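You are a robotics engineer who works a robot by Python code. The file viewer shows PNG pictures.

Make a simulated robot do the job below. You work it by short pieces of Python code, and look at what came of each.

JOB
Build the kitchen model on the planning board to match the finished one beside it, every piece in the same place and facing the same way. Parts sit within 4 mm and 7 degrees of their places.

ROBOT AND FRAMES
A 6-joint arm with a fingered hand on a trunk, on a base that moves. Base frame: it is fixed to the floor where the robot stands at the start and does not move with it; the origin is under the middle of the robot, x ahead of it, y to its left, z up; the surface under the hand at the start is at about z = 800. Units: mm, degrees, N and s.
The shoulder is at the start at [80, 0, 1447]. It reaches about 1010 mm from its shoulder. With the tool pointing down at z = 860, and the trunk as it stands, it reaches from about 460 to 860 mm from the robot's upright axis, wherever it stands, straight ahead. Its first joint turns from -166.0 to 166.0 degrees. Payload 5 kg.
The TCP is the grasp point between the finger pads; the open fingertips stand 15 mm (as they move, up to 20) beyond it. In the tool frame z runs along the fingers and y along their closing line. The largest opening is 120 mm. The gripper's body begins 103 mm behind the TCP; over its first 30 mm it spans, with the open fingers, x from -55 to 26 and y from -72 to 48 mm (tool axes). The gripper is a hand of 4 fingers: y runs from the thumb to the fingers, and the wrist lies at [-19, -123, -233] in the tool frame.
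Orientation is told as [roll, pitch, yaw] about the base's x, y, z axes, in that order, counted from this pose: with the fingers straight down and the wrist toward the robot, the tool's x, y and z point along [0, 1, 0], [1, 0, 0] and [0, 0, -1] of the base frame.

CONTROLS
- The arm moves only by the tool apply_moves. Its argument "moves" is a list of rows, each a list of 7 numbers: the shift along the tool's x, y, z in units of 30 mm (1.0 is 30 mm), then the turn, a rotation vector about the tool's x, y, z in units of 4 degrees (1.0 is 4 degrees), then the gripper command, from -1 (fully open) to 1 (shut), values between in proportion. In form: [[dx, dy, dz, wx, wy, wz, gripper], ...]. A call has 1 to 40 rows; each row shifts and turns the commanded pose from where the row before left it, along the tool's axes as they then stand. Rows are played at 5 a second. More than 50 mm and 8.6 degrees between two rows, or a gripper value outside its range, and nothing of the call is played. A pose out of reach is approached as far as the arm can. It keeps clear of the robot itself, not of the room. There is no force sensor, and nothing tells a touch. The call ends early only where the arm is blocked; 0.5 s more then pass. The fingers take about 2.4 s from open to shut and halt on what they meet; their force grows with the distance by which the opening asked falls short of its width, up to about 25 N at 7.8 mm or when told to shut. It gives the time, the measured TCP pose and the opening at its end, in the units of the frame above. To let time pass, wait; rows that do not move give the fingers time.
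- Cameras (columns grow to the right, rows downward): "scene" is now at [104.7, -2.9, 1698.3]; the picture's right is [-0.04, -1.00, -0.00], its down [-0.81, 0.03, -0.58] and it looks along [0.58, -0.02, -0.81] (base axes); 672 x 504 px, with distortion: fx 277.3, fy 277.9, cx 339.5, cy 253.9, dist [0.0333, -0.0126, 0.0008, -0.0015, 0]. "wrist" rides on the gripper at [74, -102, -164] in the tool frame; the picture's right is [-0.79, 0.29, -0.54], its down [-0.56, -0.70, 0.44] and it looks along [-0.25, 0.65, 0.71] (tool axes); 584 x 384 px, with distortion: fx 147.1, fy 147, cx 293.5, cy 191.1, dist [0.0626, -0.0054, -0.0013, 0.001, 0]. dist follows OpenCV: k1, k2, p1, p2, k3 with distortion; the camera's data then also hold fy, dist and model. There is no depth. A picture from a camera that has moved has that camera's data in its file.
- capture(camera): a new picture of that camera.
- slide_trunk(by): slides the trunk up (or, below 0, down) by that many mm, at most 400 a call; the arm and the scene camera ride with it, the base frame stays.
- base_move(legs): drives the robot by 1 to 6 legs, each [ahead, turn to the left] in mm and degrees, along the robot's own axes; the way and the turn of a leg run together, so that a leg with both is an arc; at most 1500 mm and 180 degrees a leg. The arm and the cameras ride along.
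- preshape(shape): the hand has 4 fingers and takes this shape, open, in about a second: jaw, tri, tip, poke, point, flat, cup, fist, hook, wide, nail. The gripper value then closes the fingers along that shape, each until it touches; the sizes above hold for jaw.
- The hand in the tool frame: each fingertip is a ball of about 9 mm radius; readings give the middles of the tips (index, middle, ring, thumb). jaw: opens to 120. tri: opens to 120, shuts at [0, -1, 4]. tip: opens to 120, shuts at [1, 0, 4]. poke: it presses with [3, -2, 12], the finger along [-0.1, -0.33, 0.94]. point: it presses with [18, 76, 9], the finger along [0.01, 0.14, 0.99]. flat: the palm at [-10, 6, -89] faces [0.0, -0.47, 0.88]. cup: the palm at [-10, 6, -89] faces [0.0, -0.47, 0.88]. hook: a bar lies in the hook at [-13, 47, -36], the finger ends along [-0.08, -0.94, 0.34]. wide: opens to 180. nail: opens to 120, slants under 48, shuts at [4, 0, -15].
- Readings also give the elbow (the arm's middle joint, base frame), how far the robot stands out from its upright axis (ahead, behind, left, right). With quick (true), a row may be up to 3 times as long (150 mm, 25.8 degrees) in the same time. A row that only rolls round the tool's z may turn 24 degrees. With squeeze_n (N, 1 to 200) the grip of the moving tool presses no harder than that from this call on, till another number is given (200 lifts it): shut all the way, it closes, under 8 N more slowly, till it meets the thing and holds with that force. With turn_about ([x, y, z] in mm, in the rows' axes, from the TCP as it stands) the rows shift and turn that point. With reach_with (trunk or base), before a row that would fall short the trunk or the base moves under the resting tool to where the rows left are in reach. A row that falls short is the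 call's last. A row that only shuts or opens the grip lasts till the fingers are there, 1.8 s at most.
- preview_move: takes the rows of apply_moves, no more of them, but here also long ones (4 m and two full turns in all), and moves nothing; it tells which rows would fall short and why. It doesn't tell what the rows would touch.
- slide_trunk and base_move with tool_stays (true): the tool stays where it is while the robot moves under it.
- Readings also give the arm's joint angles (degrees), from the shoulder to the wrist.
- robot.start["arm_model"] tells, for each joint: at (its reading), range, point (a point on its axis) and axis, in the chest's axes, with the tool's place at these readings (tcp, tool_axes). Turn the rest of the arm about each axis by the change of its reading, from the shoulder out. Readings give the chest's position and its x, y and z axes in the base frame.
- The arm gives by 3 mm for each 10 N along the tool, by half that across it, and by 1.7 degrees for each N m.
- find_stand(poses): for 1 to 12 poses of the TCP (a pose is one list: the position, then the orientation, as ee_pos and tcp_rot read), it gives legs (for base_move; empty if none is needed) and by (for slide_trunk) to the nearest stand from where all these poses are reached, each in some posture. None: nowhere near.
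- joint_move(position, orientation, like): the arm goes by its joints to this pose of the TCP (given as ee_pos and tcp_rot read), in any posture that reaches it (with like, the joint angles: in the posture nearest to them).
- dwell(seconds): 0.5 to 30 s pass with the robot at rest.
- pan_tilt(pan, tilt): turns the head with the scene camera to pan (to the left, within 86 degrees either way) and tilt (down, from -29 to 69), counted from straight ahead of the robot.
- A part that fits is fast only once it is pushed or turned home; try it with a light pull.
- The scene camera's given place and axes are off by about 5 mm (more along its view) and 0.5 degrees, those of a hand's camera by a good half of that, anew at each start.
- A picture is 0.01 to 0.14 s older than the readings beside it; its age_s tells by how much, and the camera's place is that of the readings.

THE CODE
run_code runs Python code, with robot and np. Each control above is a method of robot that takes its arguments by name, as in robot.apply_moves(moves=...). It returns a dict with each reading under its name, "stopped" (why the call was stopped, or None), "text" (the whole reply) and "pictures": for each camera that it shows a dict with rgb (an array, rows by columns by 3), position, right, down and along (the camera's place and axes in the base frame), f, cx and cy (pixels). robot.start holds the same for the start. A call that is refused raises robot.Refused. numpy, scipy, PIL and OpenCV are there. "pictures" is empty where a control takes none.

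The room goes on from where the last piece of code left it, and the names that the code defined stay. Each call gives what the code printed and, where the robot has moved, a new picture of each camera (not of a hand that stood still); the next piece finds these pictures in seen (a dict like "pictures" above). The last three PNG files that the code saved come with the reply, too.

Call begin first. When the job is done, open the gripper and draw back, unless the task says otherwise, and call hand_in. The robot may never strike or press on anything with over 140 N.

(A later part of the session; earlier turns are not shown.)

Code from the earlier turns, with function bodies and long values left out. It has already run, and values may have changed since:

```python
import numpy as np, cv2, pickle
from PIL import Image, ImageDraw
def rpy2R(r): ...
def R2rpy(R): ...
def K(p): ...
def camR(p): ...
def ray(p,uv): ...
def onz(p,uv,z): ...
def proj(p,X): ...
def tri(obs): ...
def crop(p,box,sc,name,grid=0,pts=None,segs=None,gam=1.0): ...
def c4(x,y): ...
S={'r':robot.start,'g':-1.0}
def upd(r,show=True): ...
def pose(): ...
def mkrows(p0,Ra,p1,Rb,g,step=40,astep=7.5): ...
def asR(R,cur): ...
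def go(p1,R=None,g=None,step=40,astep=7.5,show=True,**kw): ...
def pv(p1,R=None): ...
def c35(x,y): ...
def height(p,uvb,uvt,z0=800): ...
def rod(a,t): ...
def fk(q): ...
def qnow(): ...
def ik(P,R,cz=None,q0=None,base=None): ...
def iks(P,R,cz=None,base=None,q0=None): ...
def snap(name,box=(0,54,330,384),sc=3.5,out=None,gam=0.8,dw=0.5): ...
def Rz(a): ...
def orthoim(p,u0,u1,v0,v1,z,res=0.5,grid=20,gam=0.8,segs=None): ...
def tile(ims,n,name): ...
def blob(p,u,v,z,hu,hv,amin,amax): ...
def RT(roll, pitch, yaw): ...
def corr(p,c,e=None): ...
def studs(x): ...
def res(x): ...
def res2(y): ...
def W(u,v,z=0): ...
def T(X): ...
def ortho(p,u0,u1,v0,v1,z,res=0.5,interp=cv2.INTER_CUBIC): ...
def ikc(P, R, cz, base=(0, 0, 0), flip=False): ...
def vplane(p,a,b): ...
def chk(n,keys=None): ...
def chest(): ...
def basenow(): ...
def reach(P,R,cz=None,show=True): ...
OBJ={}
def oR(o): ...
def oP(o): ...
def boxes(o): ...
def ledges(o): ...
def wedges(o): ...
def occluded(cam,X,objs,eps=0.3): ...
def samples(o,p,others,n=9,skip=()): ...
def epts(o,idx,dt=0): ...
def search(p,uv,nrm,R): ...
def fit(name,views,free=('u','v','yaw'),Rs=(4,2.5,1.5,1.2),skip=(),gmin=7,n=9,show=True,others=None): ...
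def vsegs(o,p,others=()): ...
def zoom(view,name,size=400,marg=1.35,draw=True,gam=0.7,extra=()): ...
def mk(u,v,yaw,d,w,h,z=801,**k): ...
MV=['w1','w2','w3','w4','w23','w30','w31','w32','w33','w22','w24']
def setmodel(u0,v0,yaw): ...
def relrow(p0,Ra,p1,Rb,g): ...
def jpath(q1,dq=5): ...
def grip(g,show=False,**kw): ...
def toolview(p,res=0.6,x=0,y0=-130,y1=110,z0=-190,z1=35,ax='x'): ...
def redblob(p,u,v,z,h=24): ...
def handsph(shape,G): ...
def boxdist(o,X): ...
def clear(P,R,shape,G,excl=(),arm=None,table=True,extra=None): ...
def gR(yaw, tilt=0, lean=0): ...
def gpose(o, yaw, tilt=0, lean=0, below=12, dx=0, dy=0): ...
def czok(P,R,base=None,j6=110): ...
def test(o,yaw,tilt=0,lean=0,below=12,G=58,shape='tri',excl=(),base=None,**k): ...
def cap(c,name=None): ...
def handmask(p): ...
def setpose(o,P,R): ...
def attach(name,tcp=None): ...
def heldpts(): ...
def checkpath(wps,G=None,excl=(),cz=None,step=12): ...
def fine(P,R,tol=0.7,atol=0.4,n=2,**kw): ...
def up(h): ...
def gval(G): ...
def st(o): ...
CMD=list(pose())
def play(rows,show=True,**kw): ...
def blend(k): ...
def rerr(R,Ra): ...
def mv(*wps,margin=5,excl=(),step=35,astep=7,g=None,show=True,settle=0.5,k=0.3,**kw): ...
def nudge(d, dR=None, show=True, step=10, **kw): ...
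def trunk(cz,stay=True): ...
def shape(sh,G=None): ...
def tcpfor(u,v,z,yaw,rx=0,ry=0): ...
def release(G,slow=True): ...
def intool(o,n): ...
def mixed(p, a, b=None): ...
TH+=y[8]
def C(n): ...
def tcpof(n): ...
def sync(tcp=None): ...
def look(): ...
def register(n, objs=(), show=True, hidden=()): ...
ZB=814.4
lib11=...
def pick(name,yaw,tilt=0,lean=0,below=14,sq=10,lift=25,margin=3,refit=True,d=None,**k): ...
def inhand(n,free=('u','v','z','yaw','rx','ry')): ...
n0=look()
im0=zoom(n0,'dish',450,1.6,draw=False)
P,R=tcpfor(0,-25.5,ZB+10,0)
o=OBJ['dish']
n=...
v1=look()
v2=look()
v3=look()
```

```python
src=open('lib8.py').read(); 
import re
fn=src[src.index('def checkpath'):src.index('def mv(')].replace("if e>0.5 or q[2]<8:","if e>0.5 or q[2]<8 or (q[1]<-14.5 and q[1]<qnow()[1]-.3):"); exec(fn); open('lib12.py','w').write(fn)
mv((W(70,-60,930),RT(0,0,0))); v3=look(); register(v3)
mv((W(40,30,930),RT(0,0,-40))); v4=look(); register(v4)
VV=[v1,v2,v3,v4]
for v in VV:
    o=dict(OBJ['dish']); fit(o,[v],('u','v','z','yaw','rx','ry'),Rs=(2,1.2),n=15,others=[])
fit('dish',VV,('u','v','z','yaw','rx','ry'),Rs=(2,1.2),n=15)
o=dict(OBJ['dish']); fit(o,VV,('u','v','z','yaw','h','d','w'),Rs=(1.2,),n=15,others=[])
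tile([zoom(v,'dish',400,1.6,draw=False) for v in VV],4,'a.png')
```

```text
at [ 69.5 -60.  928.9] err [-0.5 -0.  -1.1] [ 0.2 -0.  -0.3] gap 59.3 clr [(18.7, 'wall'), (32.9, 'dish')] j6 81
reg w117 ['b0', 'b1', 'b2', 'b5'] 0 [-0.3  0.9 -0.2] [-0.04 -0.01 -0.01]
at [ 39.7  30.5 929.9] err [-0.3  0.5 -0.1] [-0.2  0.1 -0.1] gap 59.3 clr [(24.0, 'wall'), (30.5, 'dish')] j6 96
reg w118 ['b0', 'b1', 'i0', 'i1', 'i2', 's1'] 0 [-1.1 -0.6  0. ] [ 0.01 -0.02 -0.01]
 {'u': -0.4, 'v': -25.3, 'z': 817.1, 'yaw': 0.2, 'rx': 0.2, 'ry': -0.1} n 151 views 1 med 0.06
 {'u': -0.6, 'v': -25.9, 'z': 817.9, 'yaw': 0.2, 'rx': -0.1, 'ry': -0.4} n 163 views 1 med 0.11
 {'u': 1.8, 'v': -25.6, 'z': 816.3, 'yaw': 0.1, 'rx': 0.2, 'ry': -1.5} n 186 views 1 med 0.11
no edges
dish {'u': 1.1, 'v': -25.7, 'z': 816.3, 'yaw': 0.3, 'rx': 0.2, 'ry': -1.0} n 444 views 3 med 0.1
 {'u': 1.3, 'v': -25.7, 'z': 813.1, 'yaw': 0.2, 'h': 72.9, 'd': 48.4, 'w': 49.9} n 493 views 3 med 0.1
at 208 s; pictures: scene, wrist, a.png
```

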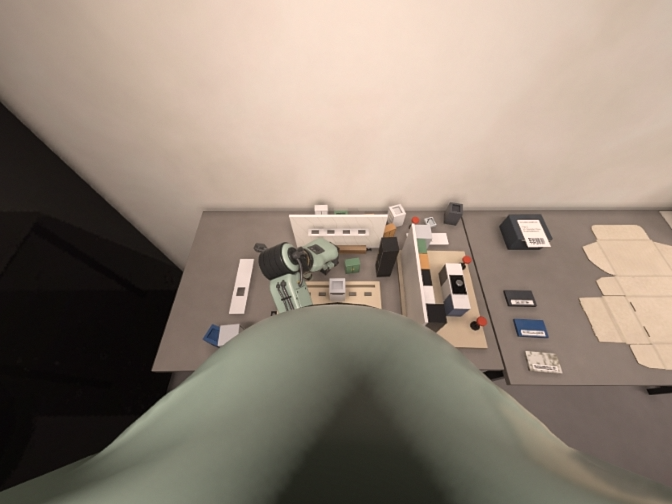

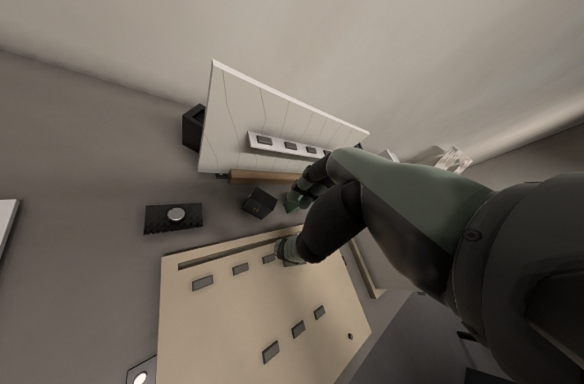

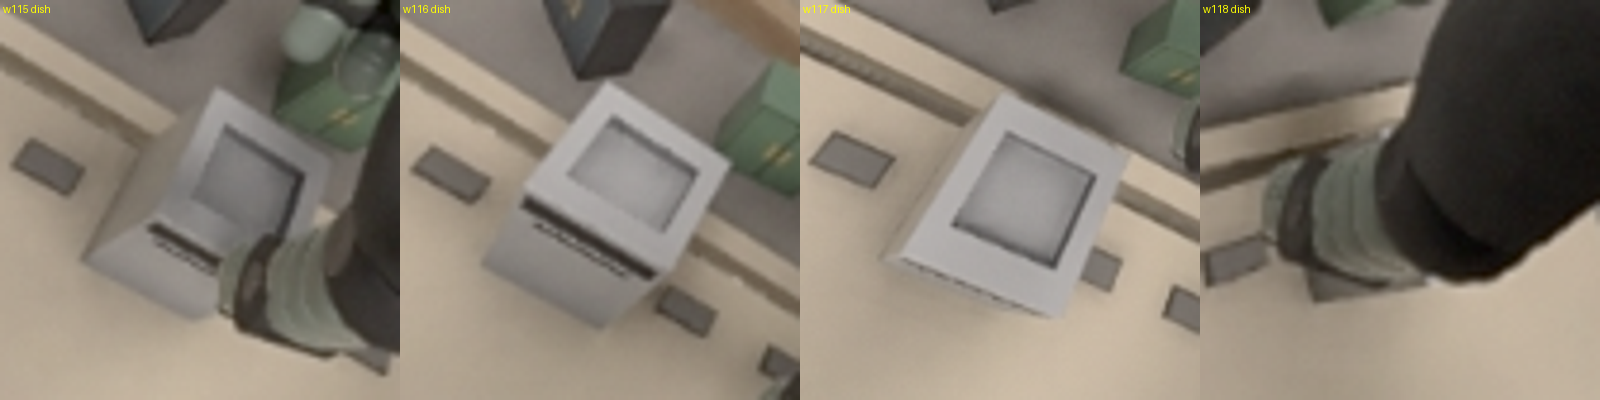

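```python
for k,fr in [('mitop',('u','v','yaw','z','w','d')),('mboard',('u','v','yaw','h','w','d')),('misl',('u','v','yaw','z','h','w','d')),('mfridge',('u','v','yaw','z','h')),('mcabs',('u','v','yaw','z','h')),('mwall',('u','v','yaw','h','d'))]:
    o=dict(OBJ[k])
    if k=='mitop': o.update(z=886)
    fit(o,MV,fr,Rs=(2,1.5,1.2),n=21,others=[b for kk,b in OBJ.items() if kk not in (k,'mhob','mitop')]); print('   ',k,'top',round(o['z']+o['h'],1))
# side elevation of the finished island's front, rectified in its own plane
def elev(p,o,y0,y1,z0,z1,res=0.2,gam=.7,x=None):
    ys=np.arange(y1,y0,-res);zs=np.arange(z1,z0,-res);Y,Z=np.meshgrid(ys,zs)
    X=np.c_[np.full(Y.size,-o['d']/2 if x is None else x),Y.ravel(),Z.ravel()]@Rz(TH+o['yaw']).T+W(o['u'],o['v'],0);uv=proj(p,X).astype(np.float32)
    a=cv2.remap(p['rgb'],uv[:,0].reshape(Y.shape),uv[:,1].reshape(Y.shape),cv2.INTER_CUBIC);im=Image.fromarray((255*(a/255.)**gam).astype(np.uint8));d=ImageDraw.Draw(im)
    for z in range(-(-z0//10)*10,z1,10): d.line([(0,(z1-z)/res),(12,(z1-z)/res)],fill=(255,0,0));d.text((14,(z1-z)/res-5),str(z),fill=(255,0,0))
    for y in range(-(-y0//10)*10,y1,10): d.line([((y1-y)/res,0),((y1-y)/res,10)],fill=(255,0,0));d.text(((y1-y)/res+2,10),str(y),fill=(255,0,0))
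    return im
tile([elev(C('w2'),OBJ['misl'],20,90,800,900),elev(C('w32'),OBJ['mbase'],-60,10,800,900),elev(C('w31'),OBJ['mbase'],-60,10,800,900),elev(C(v2),OBJ['dish'],-35,35,800,900)],4,'a.png')
```

```text
{'u': -1.9, 'v': -399.2, 'yaw': 88.3, 'z': 888.4, 'w': 152.1, 'd': 49.0} n 1060 views 11 med 0.35
    mitop top 892.4
 {'u': 0.0, 'v': -360.4, 'yaw': 88.5, 'h': 15.1, 'w': 340.1, 'd': 247.3} n 552 views 11 med 0.26
    mboard top 815.1
 {'u': -1.7, 'v': -399.8, 'yaw': 88.7, 'z': 819.0, 'h': 71.9, 'w': 152.4, 'd': 48.1} n 1422 views 11 med 0.32
    misl top 890.9
 {'u': 128.9, 'v': -288.4, 'yaw': 90.4, 'z': 822.4, 'h': 170.6} n 987 views 10 med 0.29
    mfridge top 993.0
 {'u': -30.5, 'v': -272.5, 'yaw': 88.4, 'z': 927.8, 'h': 63.3} n 194 views 10 med 0.16
    mcabs top 991.1
 {'u': 2.5, 'v': -255.4, 'yaw': 88.3, 'h': 183.1, 'd': 8.6} n 320 views 8 med 0.14
    mwall top 997.1
at 208 s; pictures: a.png
```

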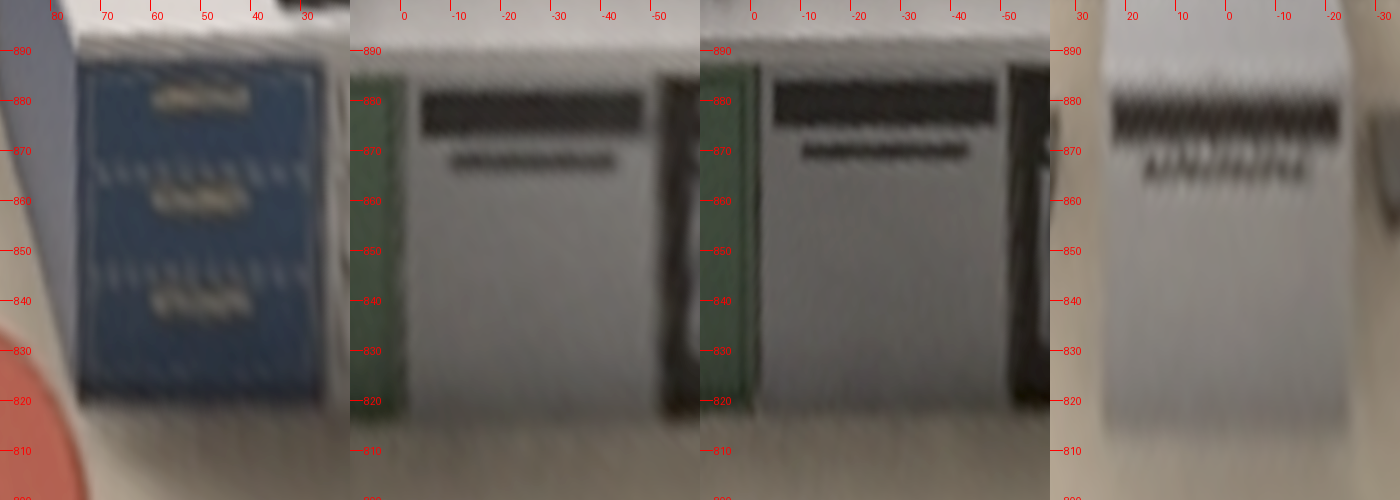

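```python
ZB=815.7; OBJ['board']['h']=15.7
OBJ['dish'].update(u=0.4,v=-25.6,z=ZB,yaw=0.2,rx=0,ry=0)
for k in OBJ:
    if k[0]=='m' and k!='mboard': OBJ[k]['z']+=1.5
for k in ['gbase','obase','wisl','oven','disl','bisl','wcab','ocab','dcab','gcab','tall','fridge']: OBJ[k]['z']=800
test('obase',0,0,5,12,G=58)
P,R=gpose(OBJ['obase'],0,0,5,12)
mv(W(40,0,1060),(W(200,-100,1060),R),P+up(190))
mv(P+up(35),step=20)
n=look(); fit('obase',[n],Rs=(2.5,1.5,1.2),n=13); o=dict(OBJ['wall']); fit(o,[n],('u',),Rs=(3,2,1.2),others=[])
crop(C(n),(100,100,450,384),3,'a.png',gam=.6,segs=vsegs(OBJ['obase'],C(n)))
```

```text
obase (0, 0, 5) tri clear [(7.5, 'wall'), (13.1, 'room'), (32.5, 'ocab')] cz (1300, 1550)
at [ 271.  -139.3 1052.1] err [-0.8  0.7 -0.4] [0.2 0.1 0.1] gap 59.3 clr [(12.7, 'room'), (40.3, 'wall')] j6 115
at [ 271.5 -140.8  896.5] err [-0.4 -0.8 -1. ] [0.1 0.1 0.1] gap 59.3 clr [(12.7, 'room'), (14.5, 'obase')] j6 92
obase {'u': 270.4, 'v': -139.8, 'yaw': 4.0} n 132 views 1 med 0.07
 {'u': 188.9} n 58 views 1 med 0.49
at 214 s; pictures: scene, wrist, a.png
```

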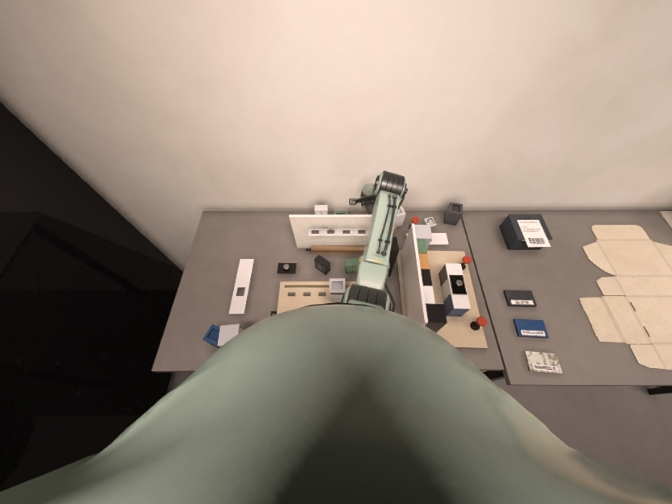

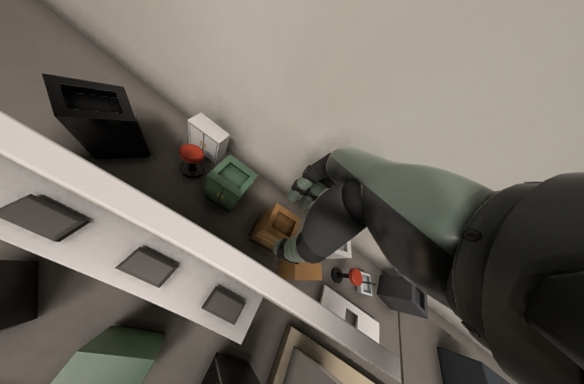

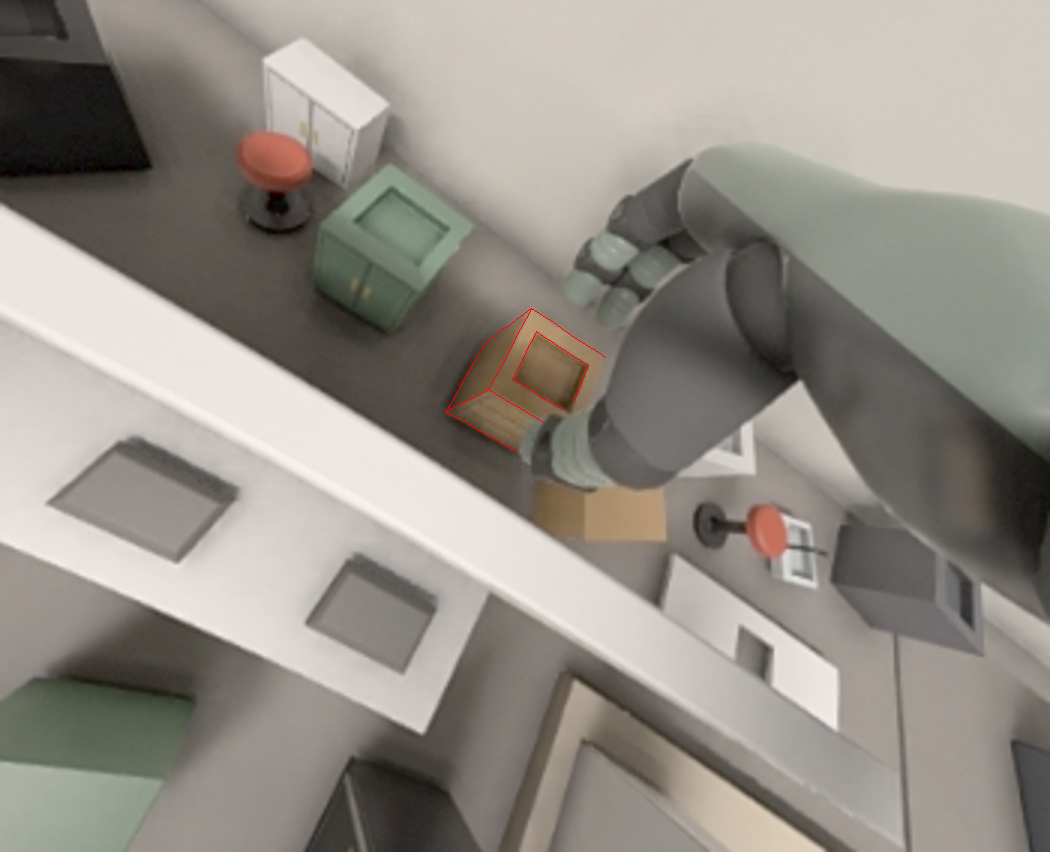

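```python
n=pick('obase',0,0,5,12,refit=False)
mv(CMD[0]+up(100)); trunk(1550)
P,R=tcpfor(0,76.5,ZB+10,0)
mv(W(270,-140,1090),(W(120,0,1090),RT(0,0,0)),W(20,76.5,1000),(P+up(30),R),P)
n=look(); register(n); inhand(n)
zoom(n,'obase',500,3).save('a.png')
```

```text
at [ 272.7 -138.9  863.5] err [0.9 0.7 1.1] [0.2 0.1 0.1] gap 59.3 clr [(4.0, 'obase'), (7.3, 'wall')] j6 68
obase {'u': 271.8, 'v': -139.8, 'yaw': 3.6} n 54 views 1 med 0.08
gap 41.8 tips [[12.8, 29.9, 5.1], [-10.8, 30.0, 4.7], [-33.0, -6.3, -76.3], [0.2, -33.6, 4.0]] in tool [-0.1 -0.1  5.2]
nudge [ 271.8 -139.7  885.6] err [-0.3 -0.3 -2.1] [0.  0.2 0.1] gap 41.8
held model {'u': 271.1, 'v': -139.6, 'z': 823.3, 'yaw': 3.6, 'rx': -0.0, 'ry': 0.1} free fit {'u': 269.6, 'v': -139.3, 'z': 822.9, 'yaw': 3.6, 'rx': 0.4, 'ry': 1.5}
at [ 271.7 -139.2  987.1] err [-0.4  0.2 -0.6] [ 0.  -0.1 -0. ] gap 41.8 clr [(17.6, 'room'), (19.9, 'ocab')] j6 84
at [  0.7  76.5 889.3] err [ 0.1 -0.2  0.5] [-0.1 -0.1 -0.2] gap 41.3 clr [(10.0, 'board'), (18.4, 'room')] j6 90
reg w122 ['b0', 'i0', 'i1', 'i2'] 0 [ 0.2 -0.5 -0.1] [ 0.04 -0.01 -0.13]
held model {'u': 0.8, 'v': 75.2, 'z': 826.1, 'yaw': 0.0, 'rx': -0.2, 'ry': -0.2} fit {'u': -0.4, 'v': 74.9, 'z': 824.8, 'yaw': 0.4, 'rx': -0.1, 'ry': 0.9}
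at 229 s; pictures: scene, wrist, a.png
```

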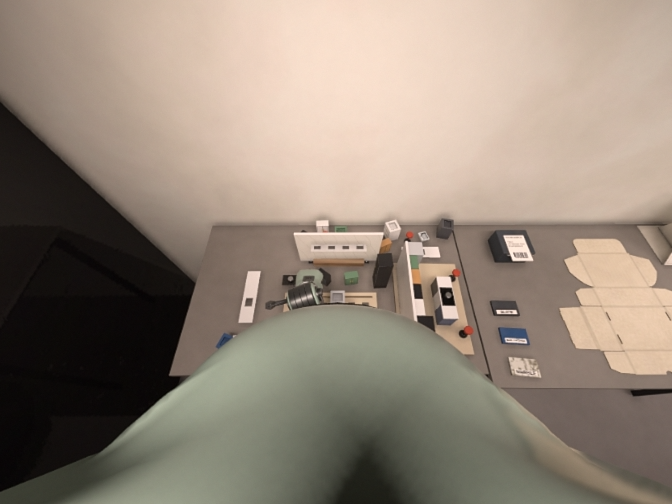

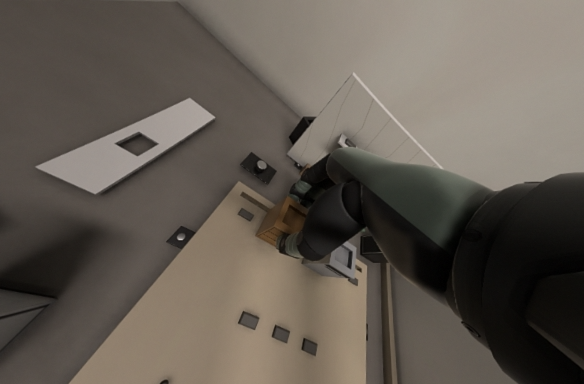

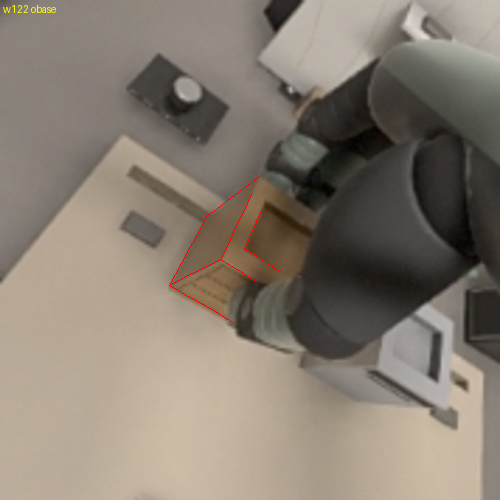

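```python
lib13=r'''
def est(n,w=0.5,free=('u','v','z','yaw','rx','ry')):
    o=OBJ[S['held'][0]];q=dict(o);fit(q,[n],free,Rs=(2,1.2),n=15,show=False,others=[b for b in OBJ.values() if b is not o])
    e={k:o.get(k,0)*(1-w)+q.get(k,0)*w for k in('u','v','z','yaw','rx','ry')}
    print('  est',{k:round(x,1) for k,x in e.items()},'fit-model',[round(q.get(k,0)-o.get(k,0),1) for k in e]);return e
def align(u,v,z,yaw=0,objs=(),it=3,tol=0.55,w=0.5,free=('u','v','z','yaw','rx','ry')):
    for i in range(it+1):
        n=look();register(n,objs,show=False);e=est(n,w,free);d=np.array([u-e['u'],v-e['v'],z-e['z']]);dy=(yaw-e['yaw']+180)%360-180
        if (np.abs(d[:2]).max()<tol and abs(d[2])<1.2 and abs(dy)<0.8) or i==it: break
        nudge(d,[0,0,dy] if abs(dy)>0.5 else None,show=False,step=5)
    return n,e
def lower(dist,step=2,thr=1.8):
    e0=T(pose()[0])-T(CMD[0]);z0=pose()[0][2];log=[]
    for i in range(int(np.ceil(dist/step))):
        e=nudge([0,0,-step],show=False)-e0;log.append((round(pose()[0][2]-z0,1),round(float(e[2]),1)))
        if e[2]>thr: break
    print('  lowered (travel, lag)',log);return e[2]
def verify(name,views,objs=()):
    for v in views: register(v,objs,show=False)
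    return fit(name,views,('u','v','z','yaw','rx','ry'),Rs=(2.5,1.5,1.2),n=15)
'''
open('lib13.py','w').write(lib13); exec(lib13)
n,e=align(0,76.5,ZB+6,objs=['dish'])
lag=lower(10)
n=look(); register(n,['dish']); est(n)
nudge([0,0,max(0,lag-0.8)]); release(60); nudge([0,0,45],step=15); v1=look()
mv((W(50,20,935),RT(0,0,0))); v2=look(); verify('obase',[v1,v2],['dish'])
tile([zoom(v,'obase',400,2) for v in (v1,v2)],2,'a.png')
```

```text
est {'u': 0.2, 'v': 75.2, 'z': 825.3, 'yaw': 0.3, 'rx': -0.2, 'ry': 0.4} fit-model [-1.2, -0.3, -0.9, 0.4, 0.1, 1.1]
  est {'u': 0.1, 'v': 76.8, 'z': 821.7, 'yaw': 0.3, 'rx': -0.2, 'ry': 0.5} fit-model [-1.3, -0.2, -0.7, 0.4, 0.0, 1.1]
  lowered (travel, lag) [(np.float64(-2.1), -0.1), (np.float64(-3.6), 0.4), (np.float64(-4.7), 1.3), (np.float64(-7.5), 0.5), (np.float64(-8.0), 2.0)]
reg w125 ['i0', 'i1', 'i2'] 56 [ 0.9  0.5 -0.3] [-0.03 -0.17 -0.19]
  est {'u': 1.3, 'v': 76.4, 'z': 813.9, 'yaw': 0.3, 'rx': -0.2, 'ry': -0.4} fit-model [0.9, -0.8, -0.7, 0.5, -0.0, -1.0]
nudge [  0.9  76.4 877.8] err [ 0.5 -1.4  1.3] [-0.1  0.  -0.1] gap 41.5
nudge [  0.7  77.2 922.4] err [ 0.3 -0.6  0.9] [-0.3  0.2 -0. ] gap 59.6
at [ 50.8  20.1 934.8] err [ 0.8  0.1 -0.2] [-0.3  0.2  0.1] gap 60.2 clr [(28.8, 'obase'), (38.9, 'wall')] j6 69
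obase {'u': 2.0, 'v': 76.1, 'z': 815.5, 'yaw': 0.7, 'rx': -1.0, 'ry': -1.8} n 285 views 2 med 0.08
at 242 s; pictures: scene, wrist, a.png
```

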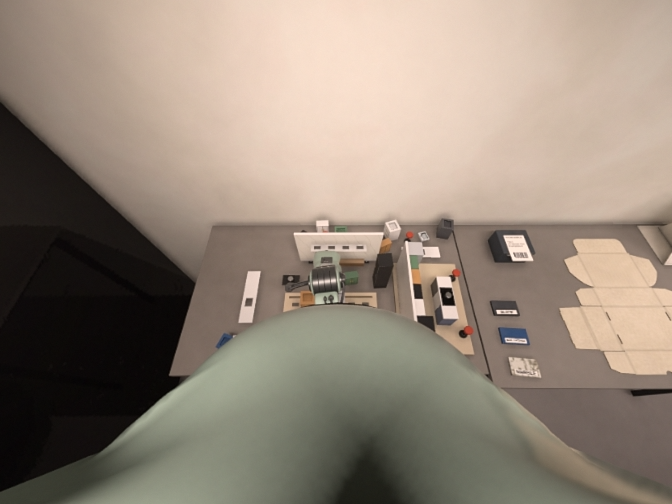

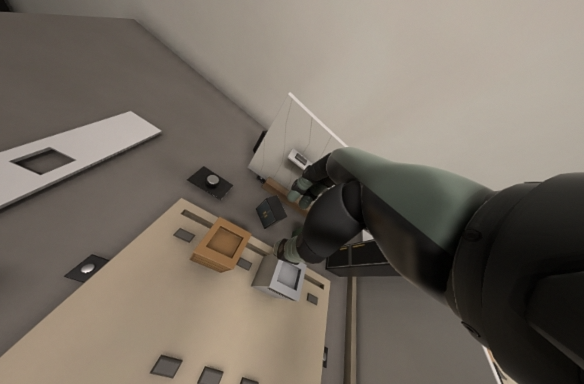

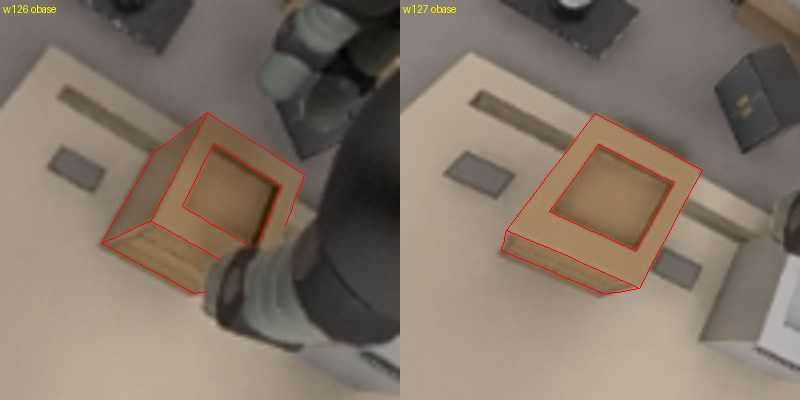

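```python
fit('obase',[v1,v2],('u','v','yaw','z'),Rs=(1.2,),n=15) if OBJ['obase'].update(rx=0,ry=0,u=0,v=77) is None else 0
OBJ['obase']['z']=ZB
for t in (9,11,13): test('gbase',-90,t,0,11,G=58)
P,R=gpose(OBJ['gbase'],-90,11,0,11)
mv(W(50,20,1060),(W(200,-40,1060),RT(0,0,-20)),(W(260,-40,1050),gR(TH-60,11)),(P+up(150),R))
trunk(1480)
mv(P+up(35),step=20,margin=4)
n=look(); fit('gbase',[n],Rs=(2.5,1.5,1.2),n=13)
crop(C(n),(100,100,450,384),3,'a.png',gam=.6,segs=vsegs(OBJ['gbase'],C(n))+vsegs(OBJ['st1'],C(n)))
```

```text
obase {'u': -0.3, 'v': 77.3, 'yaw': 0.9, 'z': 816.1} n 284 views 2 med 0.11
gbase (-90, 9, 0) tri clear [(3.7, 'st1'), (12.3, 'room'), (20.4, 'wall')] cz (1300, 1500)
gbase (-90, 11, 0) tri clear [(3.7, 'st1'), (14.7, 'wall'), (18.6, 'room')] cz (1300, 1500)
gbase (-90, 13, 0) tri clear [(3.7, 'st1'), (9.1, 'wall'), (24.9, 'room')] cz (1300, 1500)
at [ 288.6  -40.1 1013.8] err [ 1.3 -0.5  0.4] [ 0.2 -0.3 -0.1] gap 60.2 clr [(18.6, 'room'), (38.3, 'wall')] j6 92
at [286.5 -41.4 899.2] err [-0.7 -1.8  0.8] [-0.   0.2  0.2] gap 60.2 clr [(16.0, 'gbase'), (17.6, 'room')] j6 98
gbase {'u': 288.2, 'v': -40.7, 'yaw': 1.0} n 117 views 1 med 0.14
at 251 s; pictures: scene, wrist, a.png
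```

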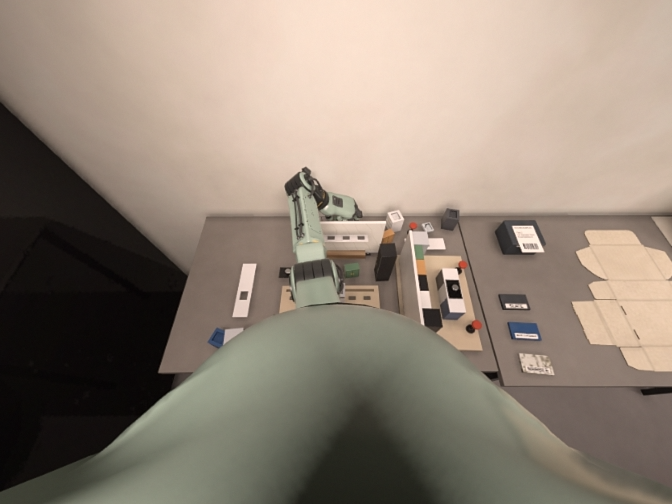

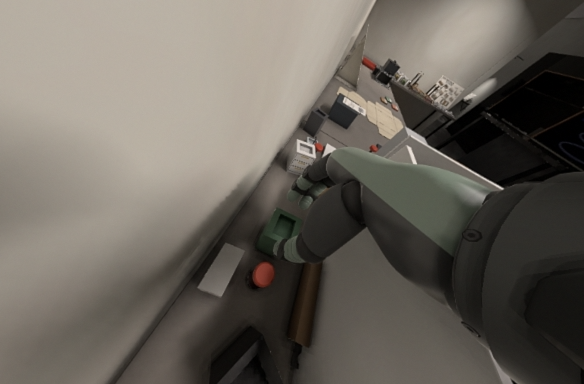

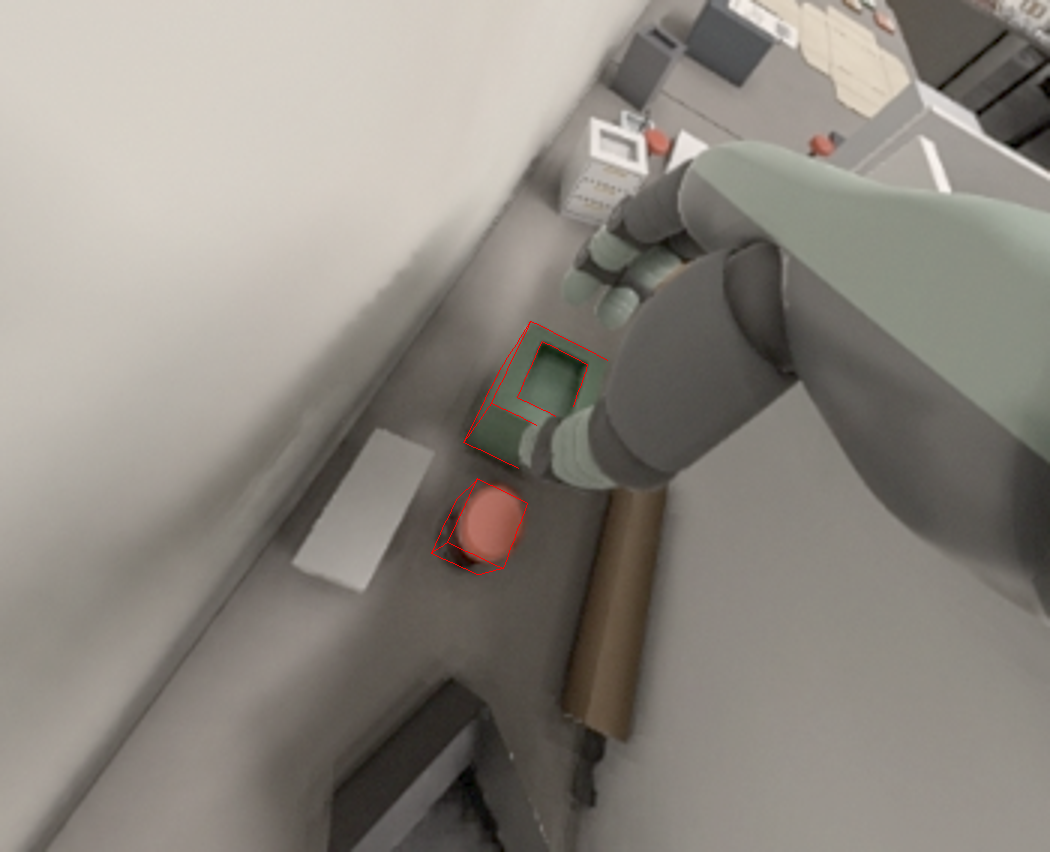

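```python
def putdown(u,v,yaw,G=62,z=800,lift=55,name=None):
    name=S['held'][0]
    P,R=tcpfor(u,v,z,yaw); mv((P+up(6),R),margin=-1,step=15,show=False)
    n=look(); e=est(n); lag=lower(max(2,e['z']-z+0.5),step=2.2)
    release(G); OBJ[name].update(z=z,rx=0,ry=0); nudge([0,0,lift],step=15,show=False); n=look(); fit(name,[n],Rs=(3,1.5,1.2),n=13); return n
n=pick('gbase',-90,11,0,11,refit=False,margin=1.5)
P,R=tcpfor(215,300,800,50)
mv(W(288,-40,1000),(W(280,-40,1085),gR(TH-70,11)),(W(250,120,1085),gR(TH-50,11)),(W(215,300,1060),R),P+up(100))
trunk(1400)
n=putdown(215,300,50)
P,R=gpose(OBJ['gbase'],0,0,0,14); mv((P+up(55),R))
n=pick('gbase',0)
zoom(n,'gbase',400,2).save('a.png')
```

```text
at [288.  -41.5 864.2] err [0.6 0.2 0.8] [ 0.1  0.1 -0.1] gap 60.2 clr [(3.6, 'gbase'), (4.5, 'st1')] j6 81
gbase {'u': 288.4, 'v': -40.9, 'yaw': 1.8} n 78 views 1 med 0.15
gap 44.5 tips [[11.2, 29.6, 5.3], [-11.1, 31.3, 3.8], [-31.9, -6.7, -73.6], [-0.5, -33.9, 3.1]] in tool [ 0.4 -0.2  5. ]
nudge [286.2 -43.8 888.8] err [-1.3 -2.1  0.1] [ 0.1  0.1 -0.1] gap 44.4
held model {'u': 286.9, 'v': -42.0, 'z': 824.7, 'yaw': 1.8, 'rx': -0.0, 'ry': -0.0} free fit {'u': 286.3, 'v': -41.3, 'z': 824.3, 'yaw': 1.8, 'rx': 0.7, 'ry': 0.5}
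at [211.4 298.  963. ] err [-2.8 -0.9 -0.8] [-0.1  0.2 -0.2] gap 43.1 clr [(16.7, 'room'), (22.0, 'wall')] j6 101
  est {'u': 213.7, 'v': 300.0, 'z': 805.0, 'yaw': 50.4, 'rx': 0.5, 'ry': 0.3} fit-model [-1.1, 0.6, -0.7, 0.4, 1.0, 0.4]
  lowered (travel, lag) [(np.float64(-1.4), 0.8), (np.float64(-4.9), -0.5), (np.float64(-5.0), 1.6)]
gbase {'u': 215.3, 'v': 299.4, 'yaw': 49.8} n 116 views 1 med 0.07
at [216.1 299.2 915. ] err [ 0.8 -0.3 -0.5] [ 0.1 -0.2  0.1] gap 62.2 clr [(31.2, 'gbase'), (72.7, 'room')] j6 87
gbase {'u': 214.0, 'v': 300.6, 'yaw': 50.5} n 139 views 1 med 0.11
at [215.6 301.  859.5] err [ 1.  -0.4 -1. ] [ 0.1 -0.2 -0. ] gap 62.2 clr [(5.6, 'gbase'), (46.0, 'table')] j6 74
gbase {'u': 215.4, 'v': 300.9, 'yaw': 50.1} n 87 views 1 med 0.11
gap 42.9 tips [[11.0, 30.0, 4.5], [-11.4, 29.2, 5.2], [-32.8, -5.1, -77.9], [0.0, -33.4, 3.4]] in tool [ 1.4 -0.6  4.4]
nudge [215.4 300.4 886.6] err [ 0.5 -0.8  1.4] [ 0.1 -0.1 -0. ] gap 42.9
held model {'u': 214.3, 'v': 301.3, 'z': 825.7, 'yaw': 50.1, 'rx': 0.1, 'ry': 0.0} free fit {'u': 216.5, 'v': 301.6, 'z': 820.9, 'yaw': 51.8, 'rx': 0.1, 'ry': 1.2}
at 284 s; pictures: scene, wrist, a.png
```

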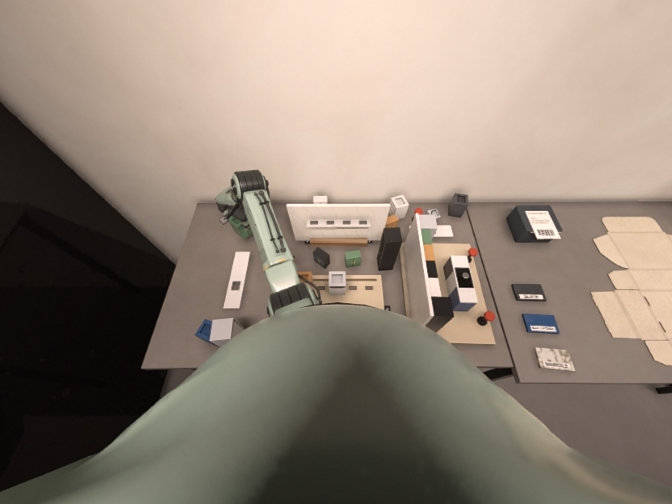

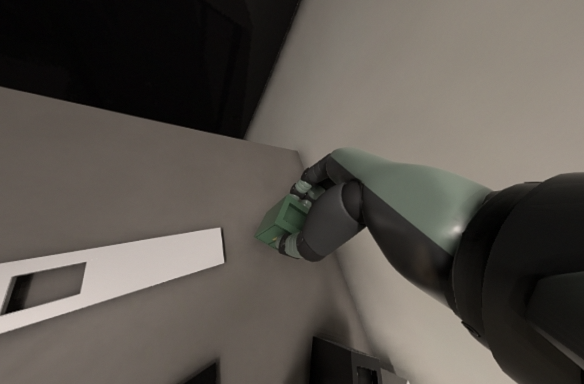

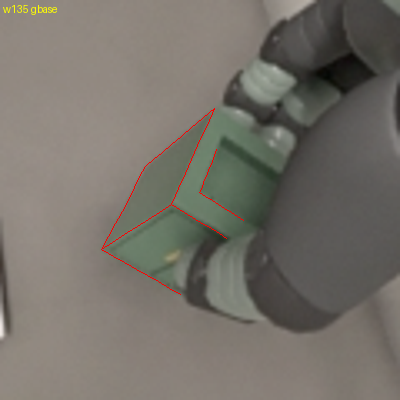

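```python
def lower(dist,step=2,thr=1.8):
    e0=T(pose()[0])-T(CMD[0]);z0=pose()[0][2];log=[]
    for i in range(int(np.ceil(dist/step))):
        e=nudge([0,0,-step],show=False)-e0;log.append((round(float(pose()[0][2]-z0),1),round(float(e[2]),1)))
        if e[2]>thr: break
    print('  lowered (travel, lag)',log);return e[2]
trunk(1500)
P,R=tcpfor(0,25.8,893,0.3)
mv(W(190,290,975),(W(0,170,975),R),P+up(15),P)
F3=('u','v','yaw')
n,e=align(0,25.8,890,0.3,objs=['dish','obase'],free=F3)
zoom(n,'gbase',500,3,extra=['dish','obase']).save('a.png')
lower(10,2.5,2.2); n=look(); register(n,['dish','obase']); inhand(n)
zoom(n,'gbase',500,3).save('b.png')
```

```text
Traceback (most recent call last):
  File "code58", line 10, in <module>
    mv(W(190,290,975),(W(0,170,975),R),P+up(15),P)
    ~~^^^^^^^^^^^^^^^^^^^^^^^^^^^^^^^^^^^^^^^^^^^^
RuntimeError: not moved: clearance [(7.4, 'dish'), (7.4, 'obase'), (37.8, 'table')] unreachable (array([  1.,  24., 953.]), array([ -8., -15., 128.,  -5., -75.,   7.]), np.float64(0.0)) j6 86
at 286 s; pictures: scene, wrist
```

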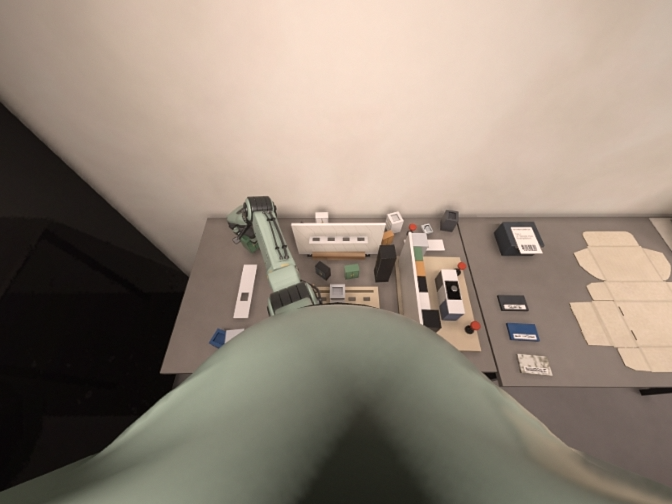

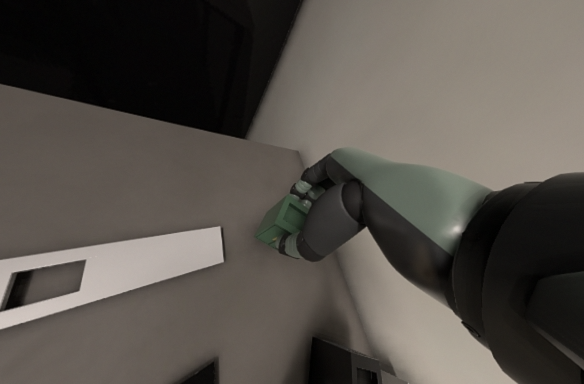

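```python
def drive(legs,stay=False):
    r=upd(robot.base_move(legs=legs,tool_stays=stay),False); upd(robot.dwell(seconds=0.5),False); CMD[:]=pose(); sync()
    print('base',T(chest()[0]).round(0),round(chest()[1]-TH,1),r.get('stopped'),'tcp',T(pose()[0]).round(0))
mv(W(200,295,975))
drive([[-70,0]])
trunk(1450)
P,R=tcpfor(0,25.8,893,0.3)
mv((W(0,170,975),R),P+up(15),P)
F3=('u','v','yaw')
n,e=align(0,25.8,890,0.3,objs=['dish','obase'],free=F3)
a=zoom(n,'gbase',500,3,extra=['dish','obase'])
lower(10,2.5,2.2); n=look(); register(n,['dish','obase']); inhand(n)
tile([a,zoom(n,'gbase',500,3)],2,'a.png')
```

```text
at [197.7 294.7 975.3] err [-2.3 -0.3  0.3] [-0.1 -0.   0.1] gap 42.9 clr [(37.8, 'table'), (47.2, 'top')] j6 73
base [-530.  -33. 1494.] 0.1 None tcp [129. 295. 975.]
at [  0.7  23.9 953.8] err [ 0.2 -0.5  0.4] [ 0.1 -0.  -0.2] gap 43.2 clr [(7.4, 'dish'), (7.4, 'obase')] j6 90
  est {'u': -0.4, 'v': 25.7, 'z': 893.7, 'yaw': 0.1, 'rx': 0.0, 'ry': -0.0} fit-model [0.3, 0.2, 0.0, -0.4, 0.0, 0.0]
  est {'u': -0.1, 'v': 26.2, 'z': 889.8, 'yaw': 1.0, 'rx': 0.0, 'ry': -0.0} fit-model [0.2, -0.0, 0.0, 1.5, 0.0, 0.0]
  lowered (travel, lag) [(-3.3, -0.8), (-5.7, -0.7), (-7.9, -0.4), (-11.6, -1.6)]
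reg w138 ['b0', 'b5', 'i0', 'i1', 'i2'] 95 [-0.1  0.2  0.4] [ 0.03 -0.03 -0.06]
held model {'u': 0.2, 'v': 26.3, 'z': 879.0, 'yaw': 0.3, 'rx': 0.0, 'ry': -0.0} fit {'u': 0.3, 'v': 26.5, 'z': 879.6, 'yaw': -0.7, 'rx': 0.0, 'ry': -0.3}
at 300 s; pictures: scene, wrist, a.png
```

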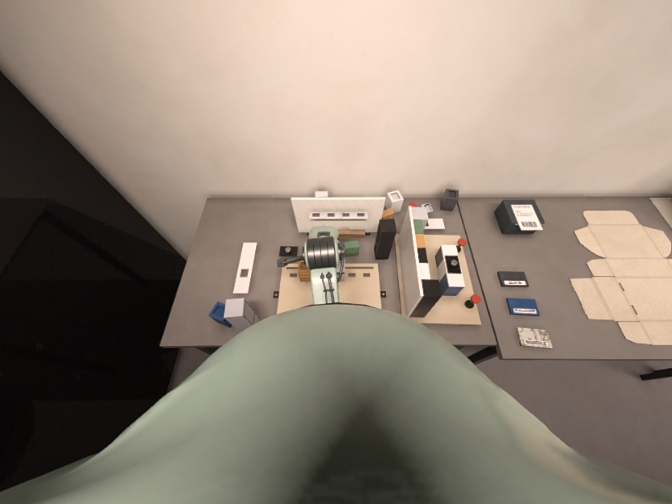

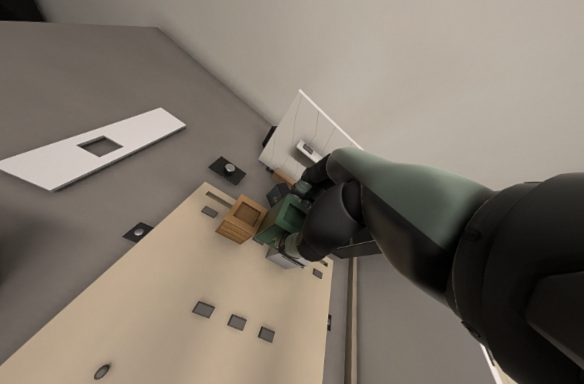

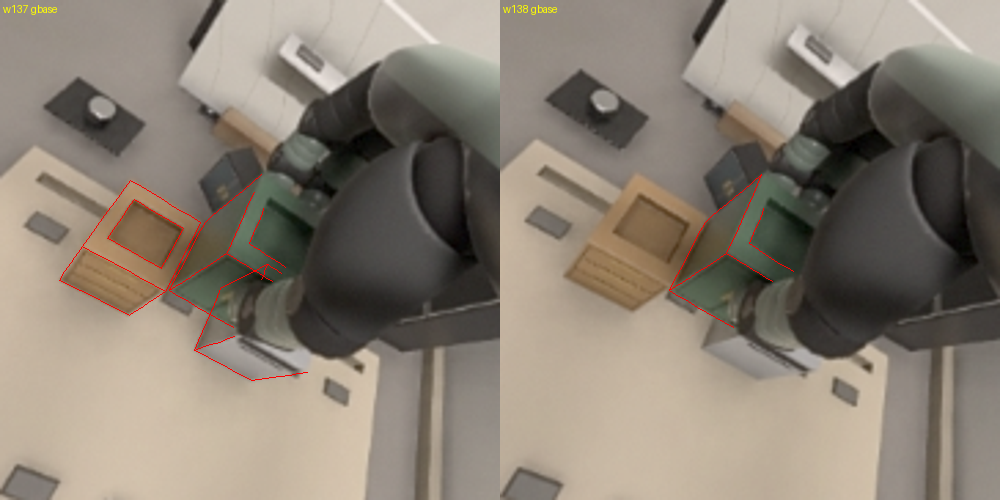

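```python
nudge([0,-0.5,-28],step=6); nudge([0,0,-28],step=6)
n,e=align(0,25.7,ZB+6,0.3,objs=['dish','obase'],free=F3,tol=0.7)
lag=lower(8.5,2.2)
n=look(); register(n,['dish','obase']); inhand(n)
nudge([0,0,max(0,lag-0.8)],show=False); release(60); nudge([0,0,45],step=15,show=False); v1=look()
mv((W(50,-30,935),RT(0,0,0))); v2=look()
def verify(names_,views,objs=(),free=('u','v','z','yaw')):
    for v in views: register(v,objs,show=False)
    for nm in names_:
        OBJ[nm].update(rx=0,ry=0); fit(nm,views,free,Rs=(2,1.5,1.2),n=15)
verify(['gbase','obase','dish'],[v1,v2])
tile([zoom(v,'gbase',500,3,draw=False) for v in (v1,v2)],2,'a.png')
```

```text
nudge [  0.5  22.6 911.1] err [-0.5 -1.3 -0.8] [ 0.1 -0.  -0.1] gap 42.6
nudge [  1.   24.2 883.8] err [-0.   0.3 -0.1] [ 0.1 -0.  -0.1] gap 42.7
  est {'u': 1.1, 'v': 26.1, 'z': 823.1, 'yaw': 0.2, 'rx': 0.1, 'ry': -0.0} fit-model [0.0, 0.6, 0.0, -0.3, 0.0, 0.0]
  est {'u': -0.9, 'v': 25.9, 'z': 821.5, 'yaw': 0.5, 'rx': 0.0, 'ry': -0.0} fit-model [0.1, 0.5, 0.0, 0.3, 0.0, 0.0]
  est {'u': -0.1, 'v': 25.3, 'z': 821.6, 'yaw': 0.4, 'rx': 0.0, 'ry': -0.0} fit-model [0.1, 0.6, 0.0, 0.2, 0.0, 0.0]
  lowered (travel, lag) [(-2.4, -0.2), (-5.8, -1.4), (-7.2, -0.6), (-7.5, 1.3)]
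reg w142 ['b0', 'b5', 'i0', 'i1', 'i2'] 92 [-0.2  0.6 -0.2] [ 0.05 -0.08 -0.03]
held model {'u': 0.4, 'v': 25.2, 'z': 814.8, 'yaw': 0.2, 'rx': 0.1, 'ry': -0.2} fit {'u': 4.5, 'v': 21.8, 'z': 811.2, 'yaw': 0.3, 'rx': -1.5, 'ry': -1.3}
at [ 50.1 -30.4 934.6] err [ 0.1 -0.4 -0.4] [-0.1  0.1  0.1] gap 59.6 clr [(23.6, 'gbase'), (24.6, 'dish')] j6 80
gbase {'u': -0.7, 'v': 25.3, 'z': 816.9, 'yaw': -0.1} n 259 views 2 med 0.16
obase {'u': -0.6, 'v': 77.0, 'z': 816.2, 'yaw': 1.1} n 317 views 2 med 0.14
dish {'u': -0.4, 'v': -25.5, 'z': 817.3, 'yaw': -0.3} n 156 views 2 med 0.11
at 317 s; pictures: scene, wrist, a.png
```

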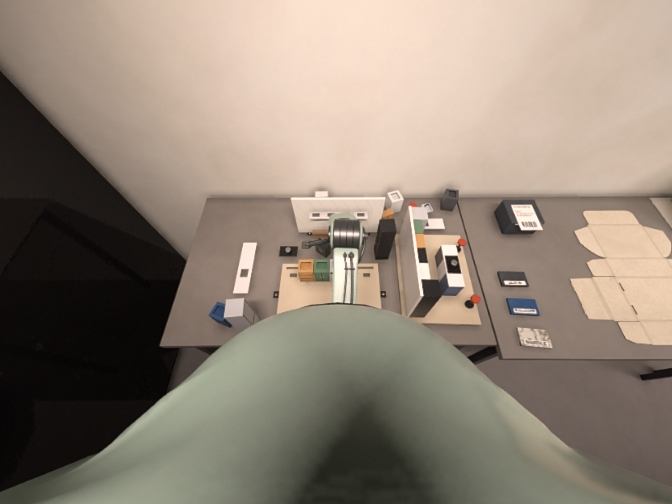

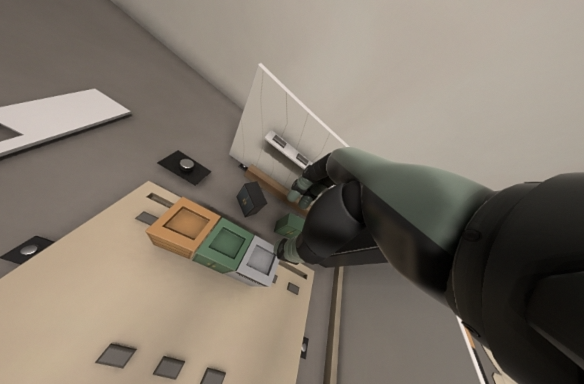

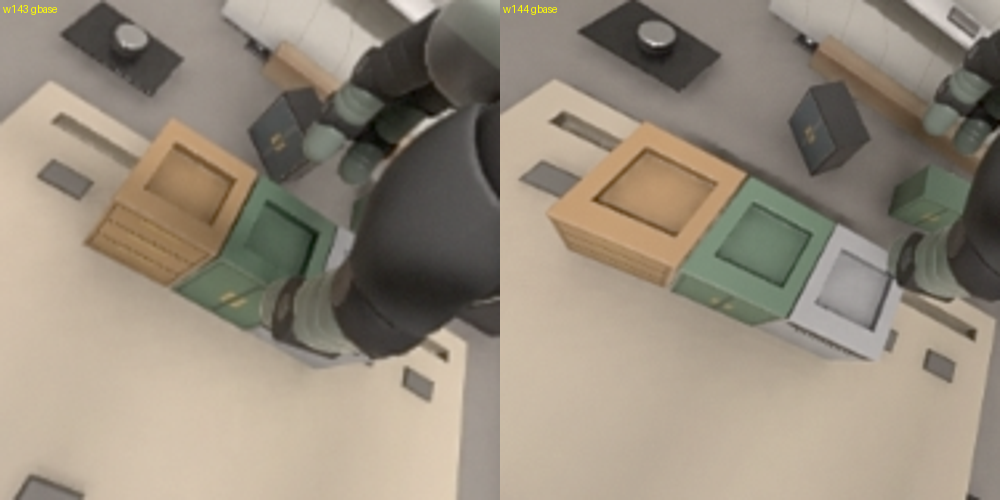

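```python
ZB=816.2; OBJ['board']['h']=16.2
for k in ('gbase','obase','dish'): OBJ[k]['z']=ZB
test('oven',90,-16,0,14,G=62)
sp=dict(OBJ['oven'],u=180,v=280,yaw=-25); test(sp,90,-16,0,14,excl=('oven',)); test(sp,0,0,0,14,excl=('oven',))
P,R=gpose(OBJ['oven'],90,-16,0,14)
grip(gval(62))
mv(W(50,-30,1060),(W(200,107,1060),R),P+up(170))
trunk(1400)
mv(P+up(45),step=20)
n=look(); fit('oven',[n],Rs=(2.5,1.5,1.2),n=13)
tile([zoom(n,'oven',500,2,draw=False,gam=.5),zoom(n,'oven',500,2,gam=.5)],2,'a.png')
```

```text
oven (90, -16, 0) tri clear [(13.8, 'wcab'), (20.5, 'wall'), (28.2, 'st1')] cz (1200, 1400)
 (90, -16, 0) tri clear [(43.0, 'table'), (50.5, 'top'), (73.9, 'hob')] cz (1200, 1550)
 (0, 0, 0) tri clear [(36.7, 'top'), (46.0, 'table'), (90.2, 'wall')] cz (1350, 1500)
at [ 260.7  108.8 1029.5] err [-1.3  0.5 -0.8] [0.1 0.  0.1] gap 61.0 clr [(28.8, 'wall'), (35.1, 'room')] j6 102
at [262.4 106.3 906.1] err [ 0.3 -2.   0.8] [ 0.1 -0.1 -0. ] gap 61.0 clr [(21.5, 'oven'), (23.9, 'wall')] j6 94
oven {'u': 261.7, 'v': 106.3, 'yaw': -123.3} n 150 views 1 med 0.12
at 325 s; pictures: scene, wrist, a.png
```

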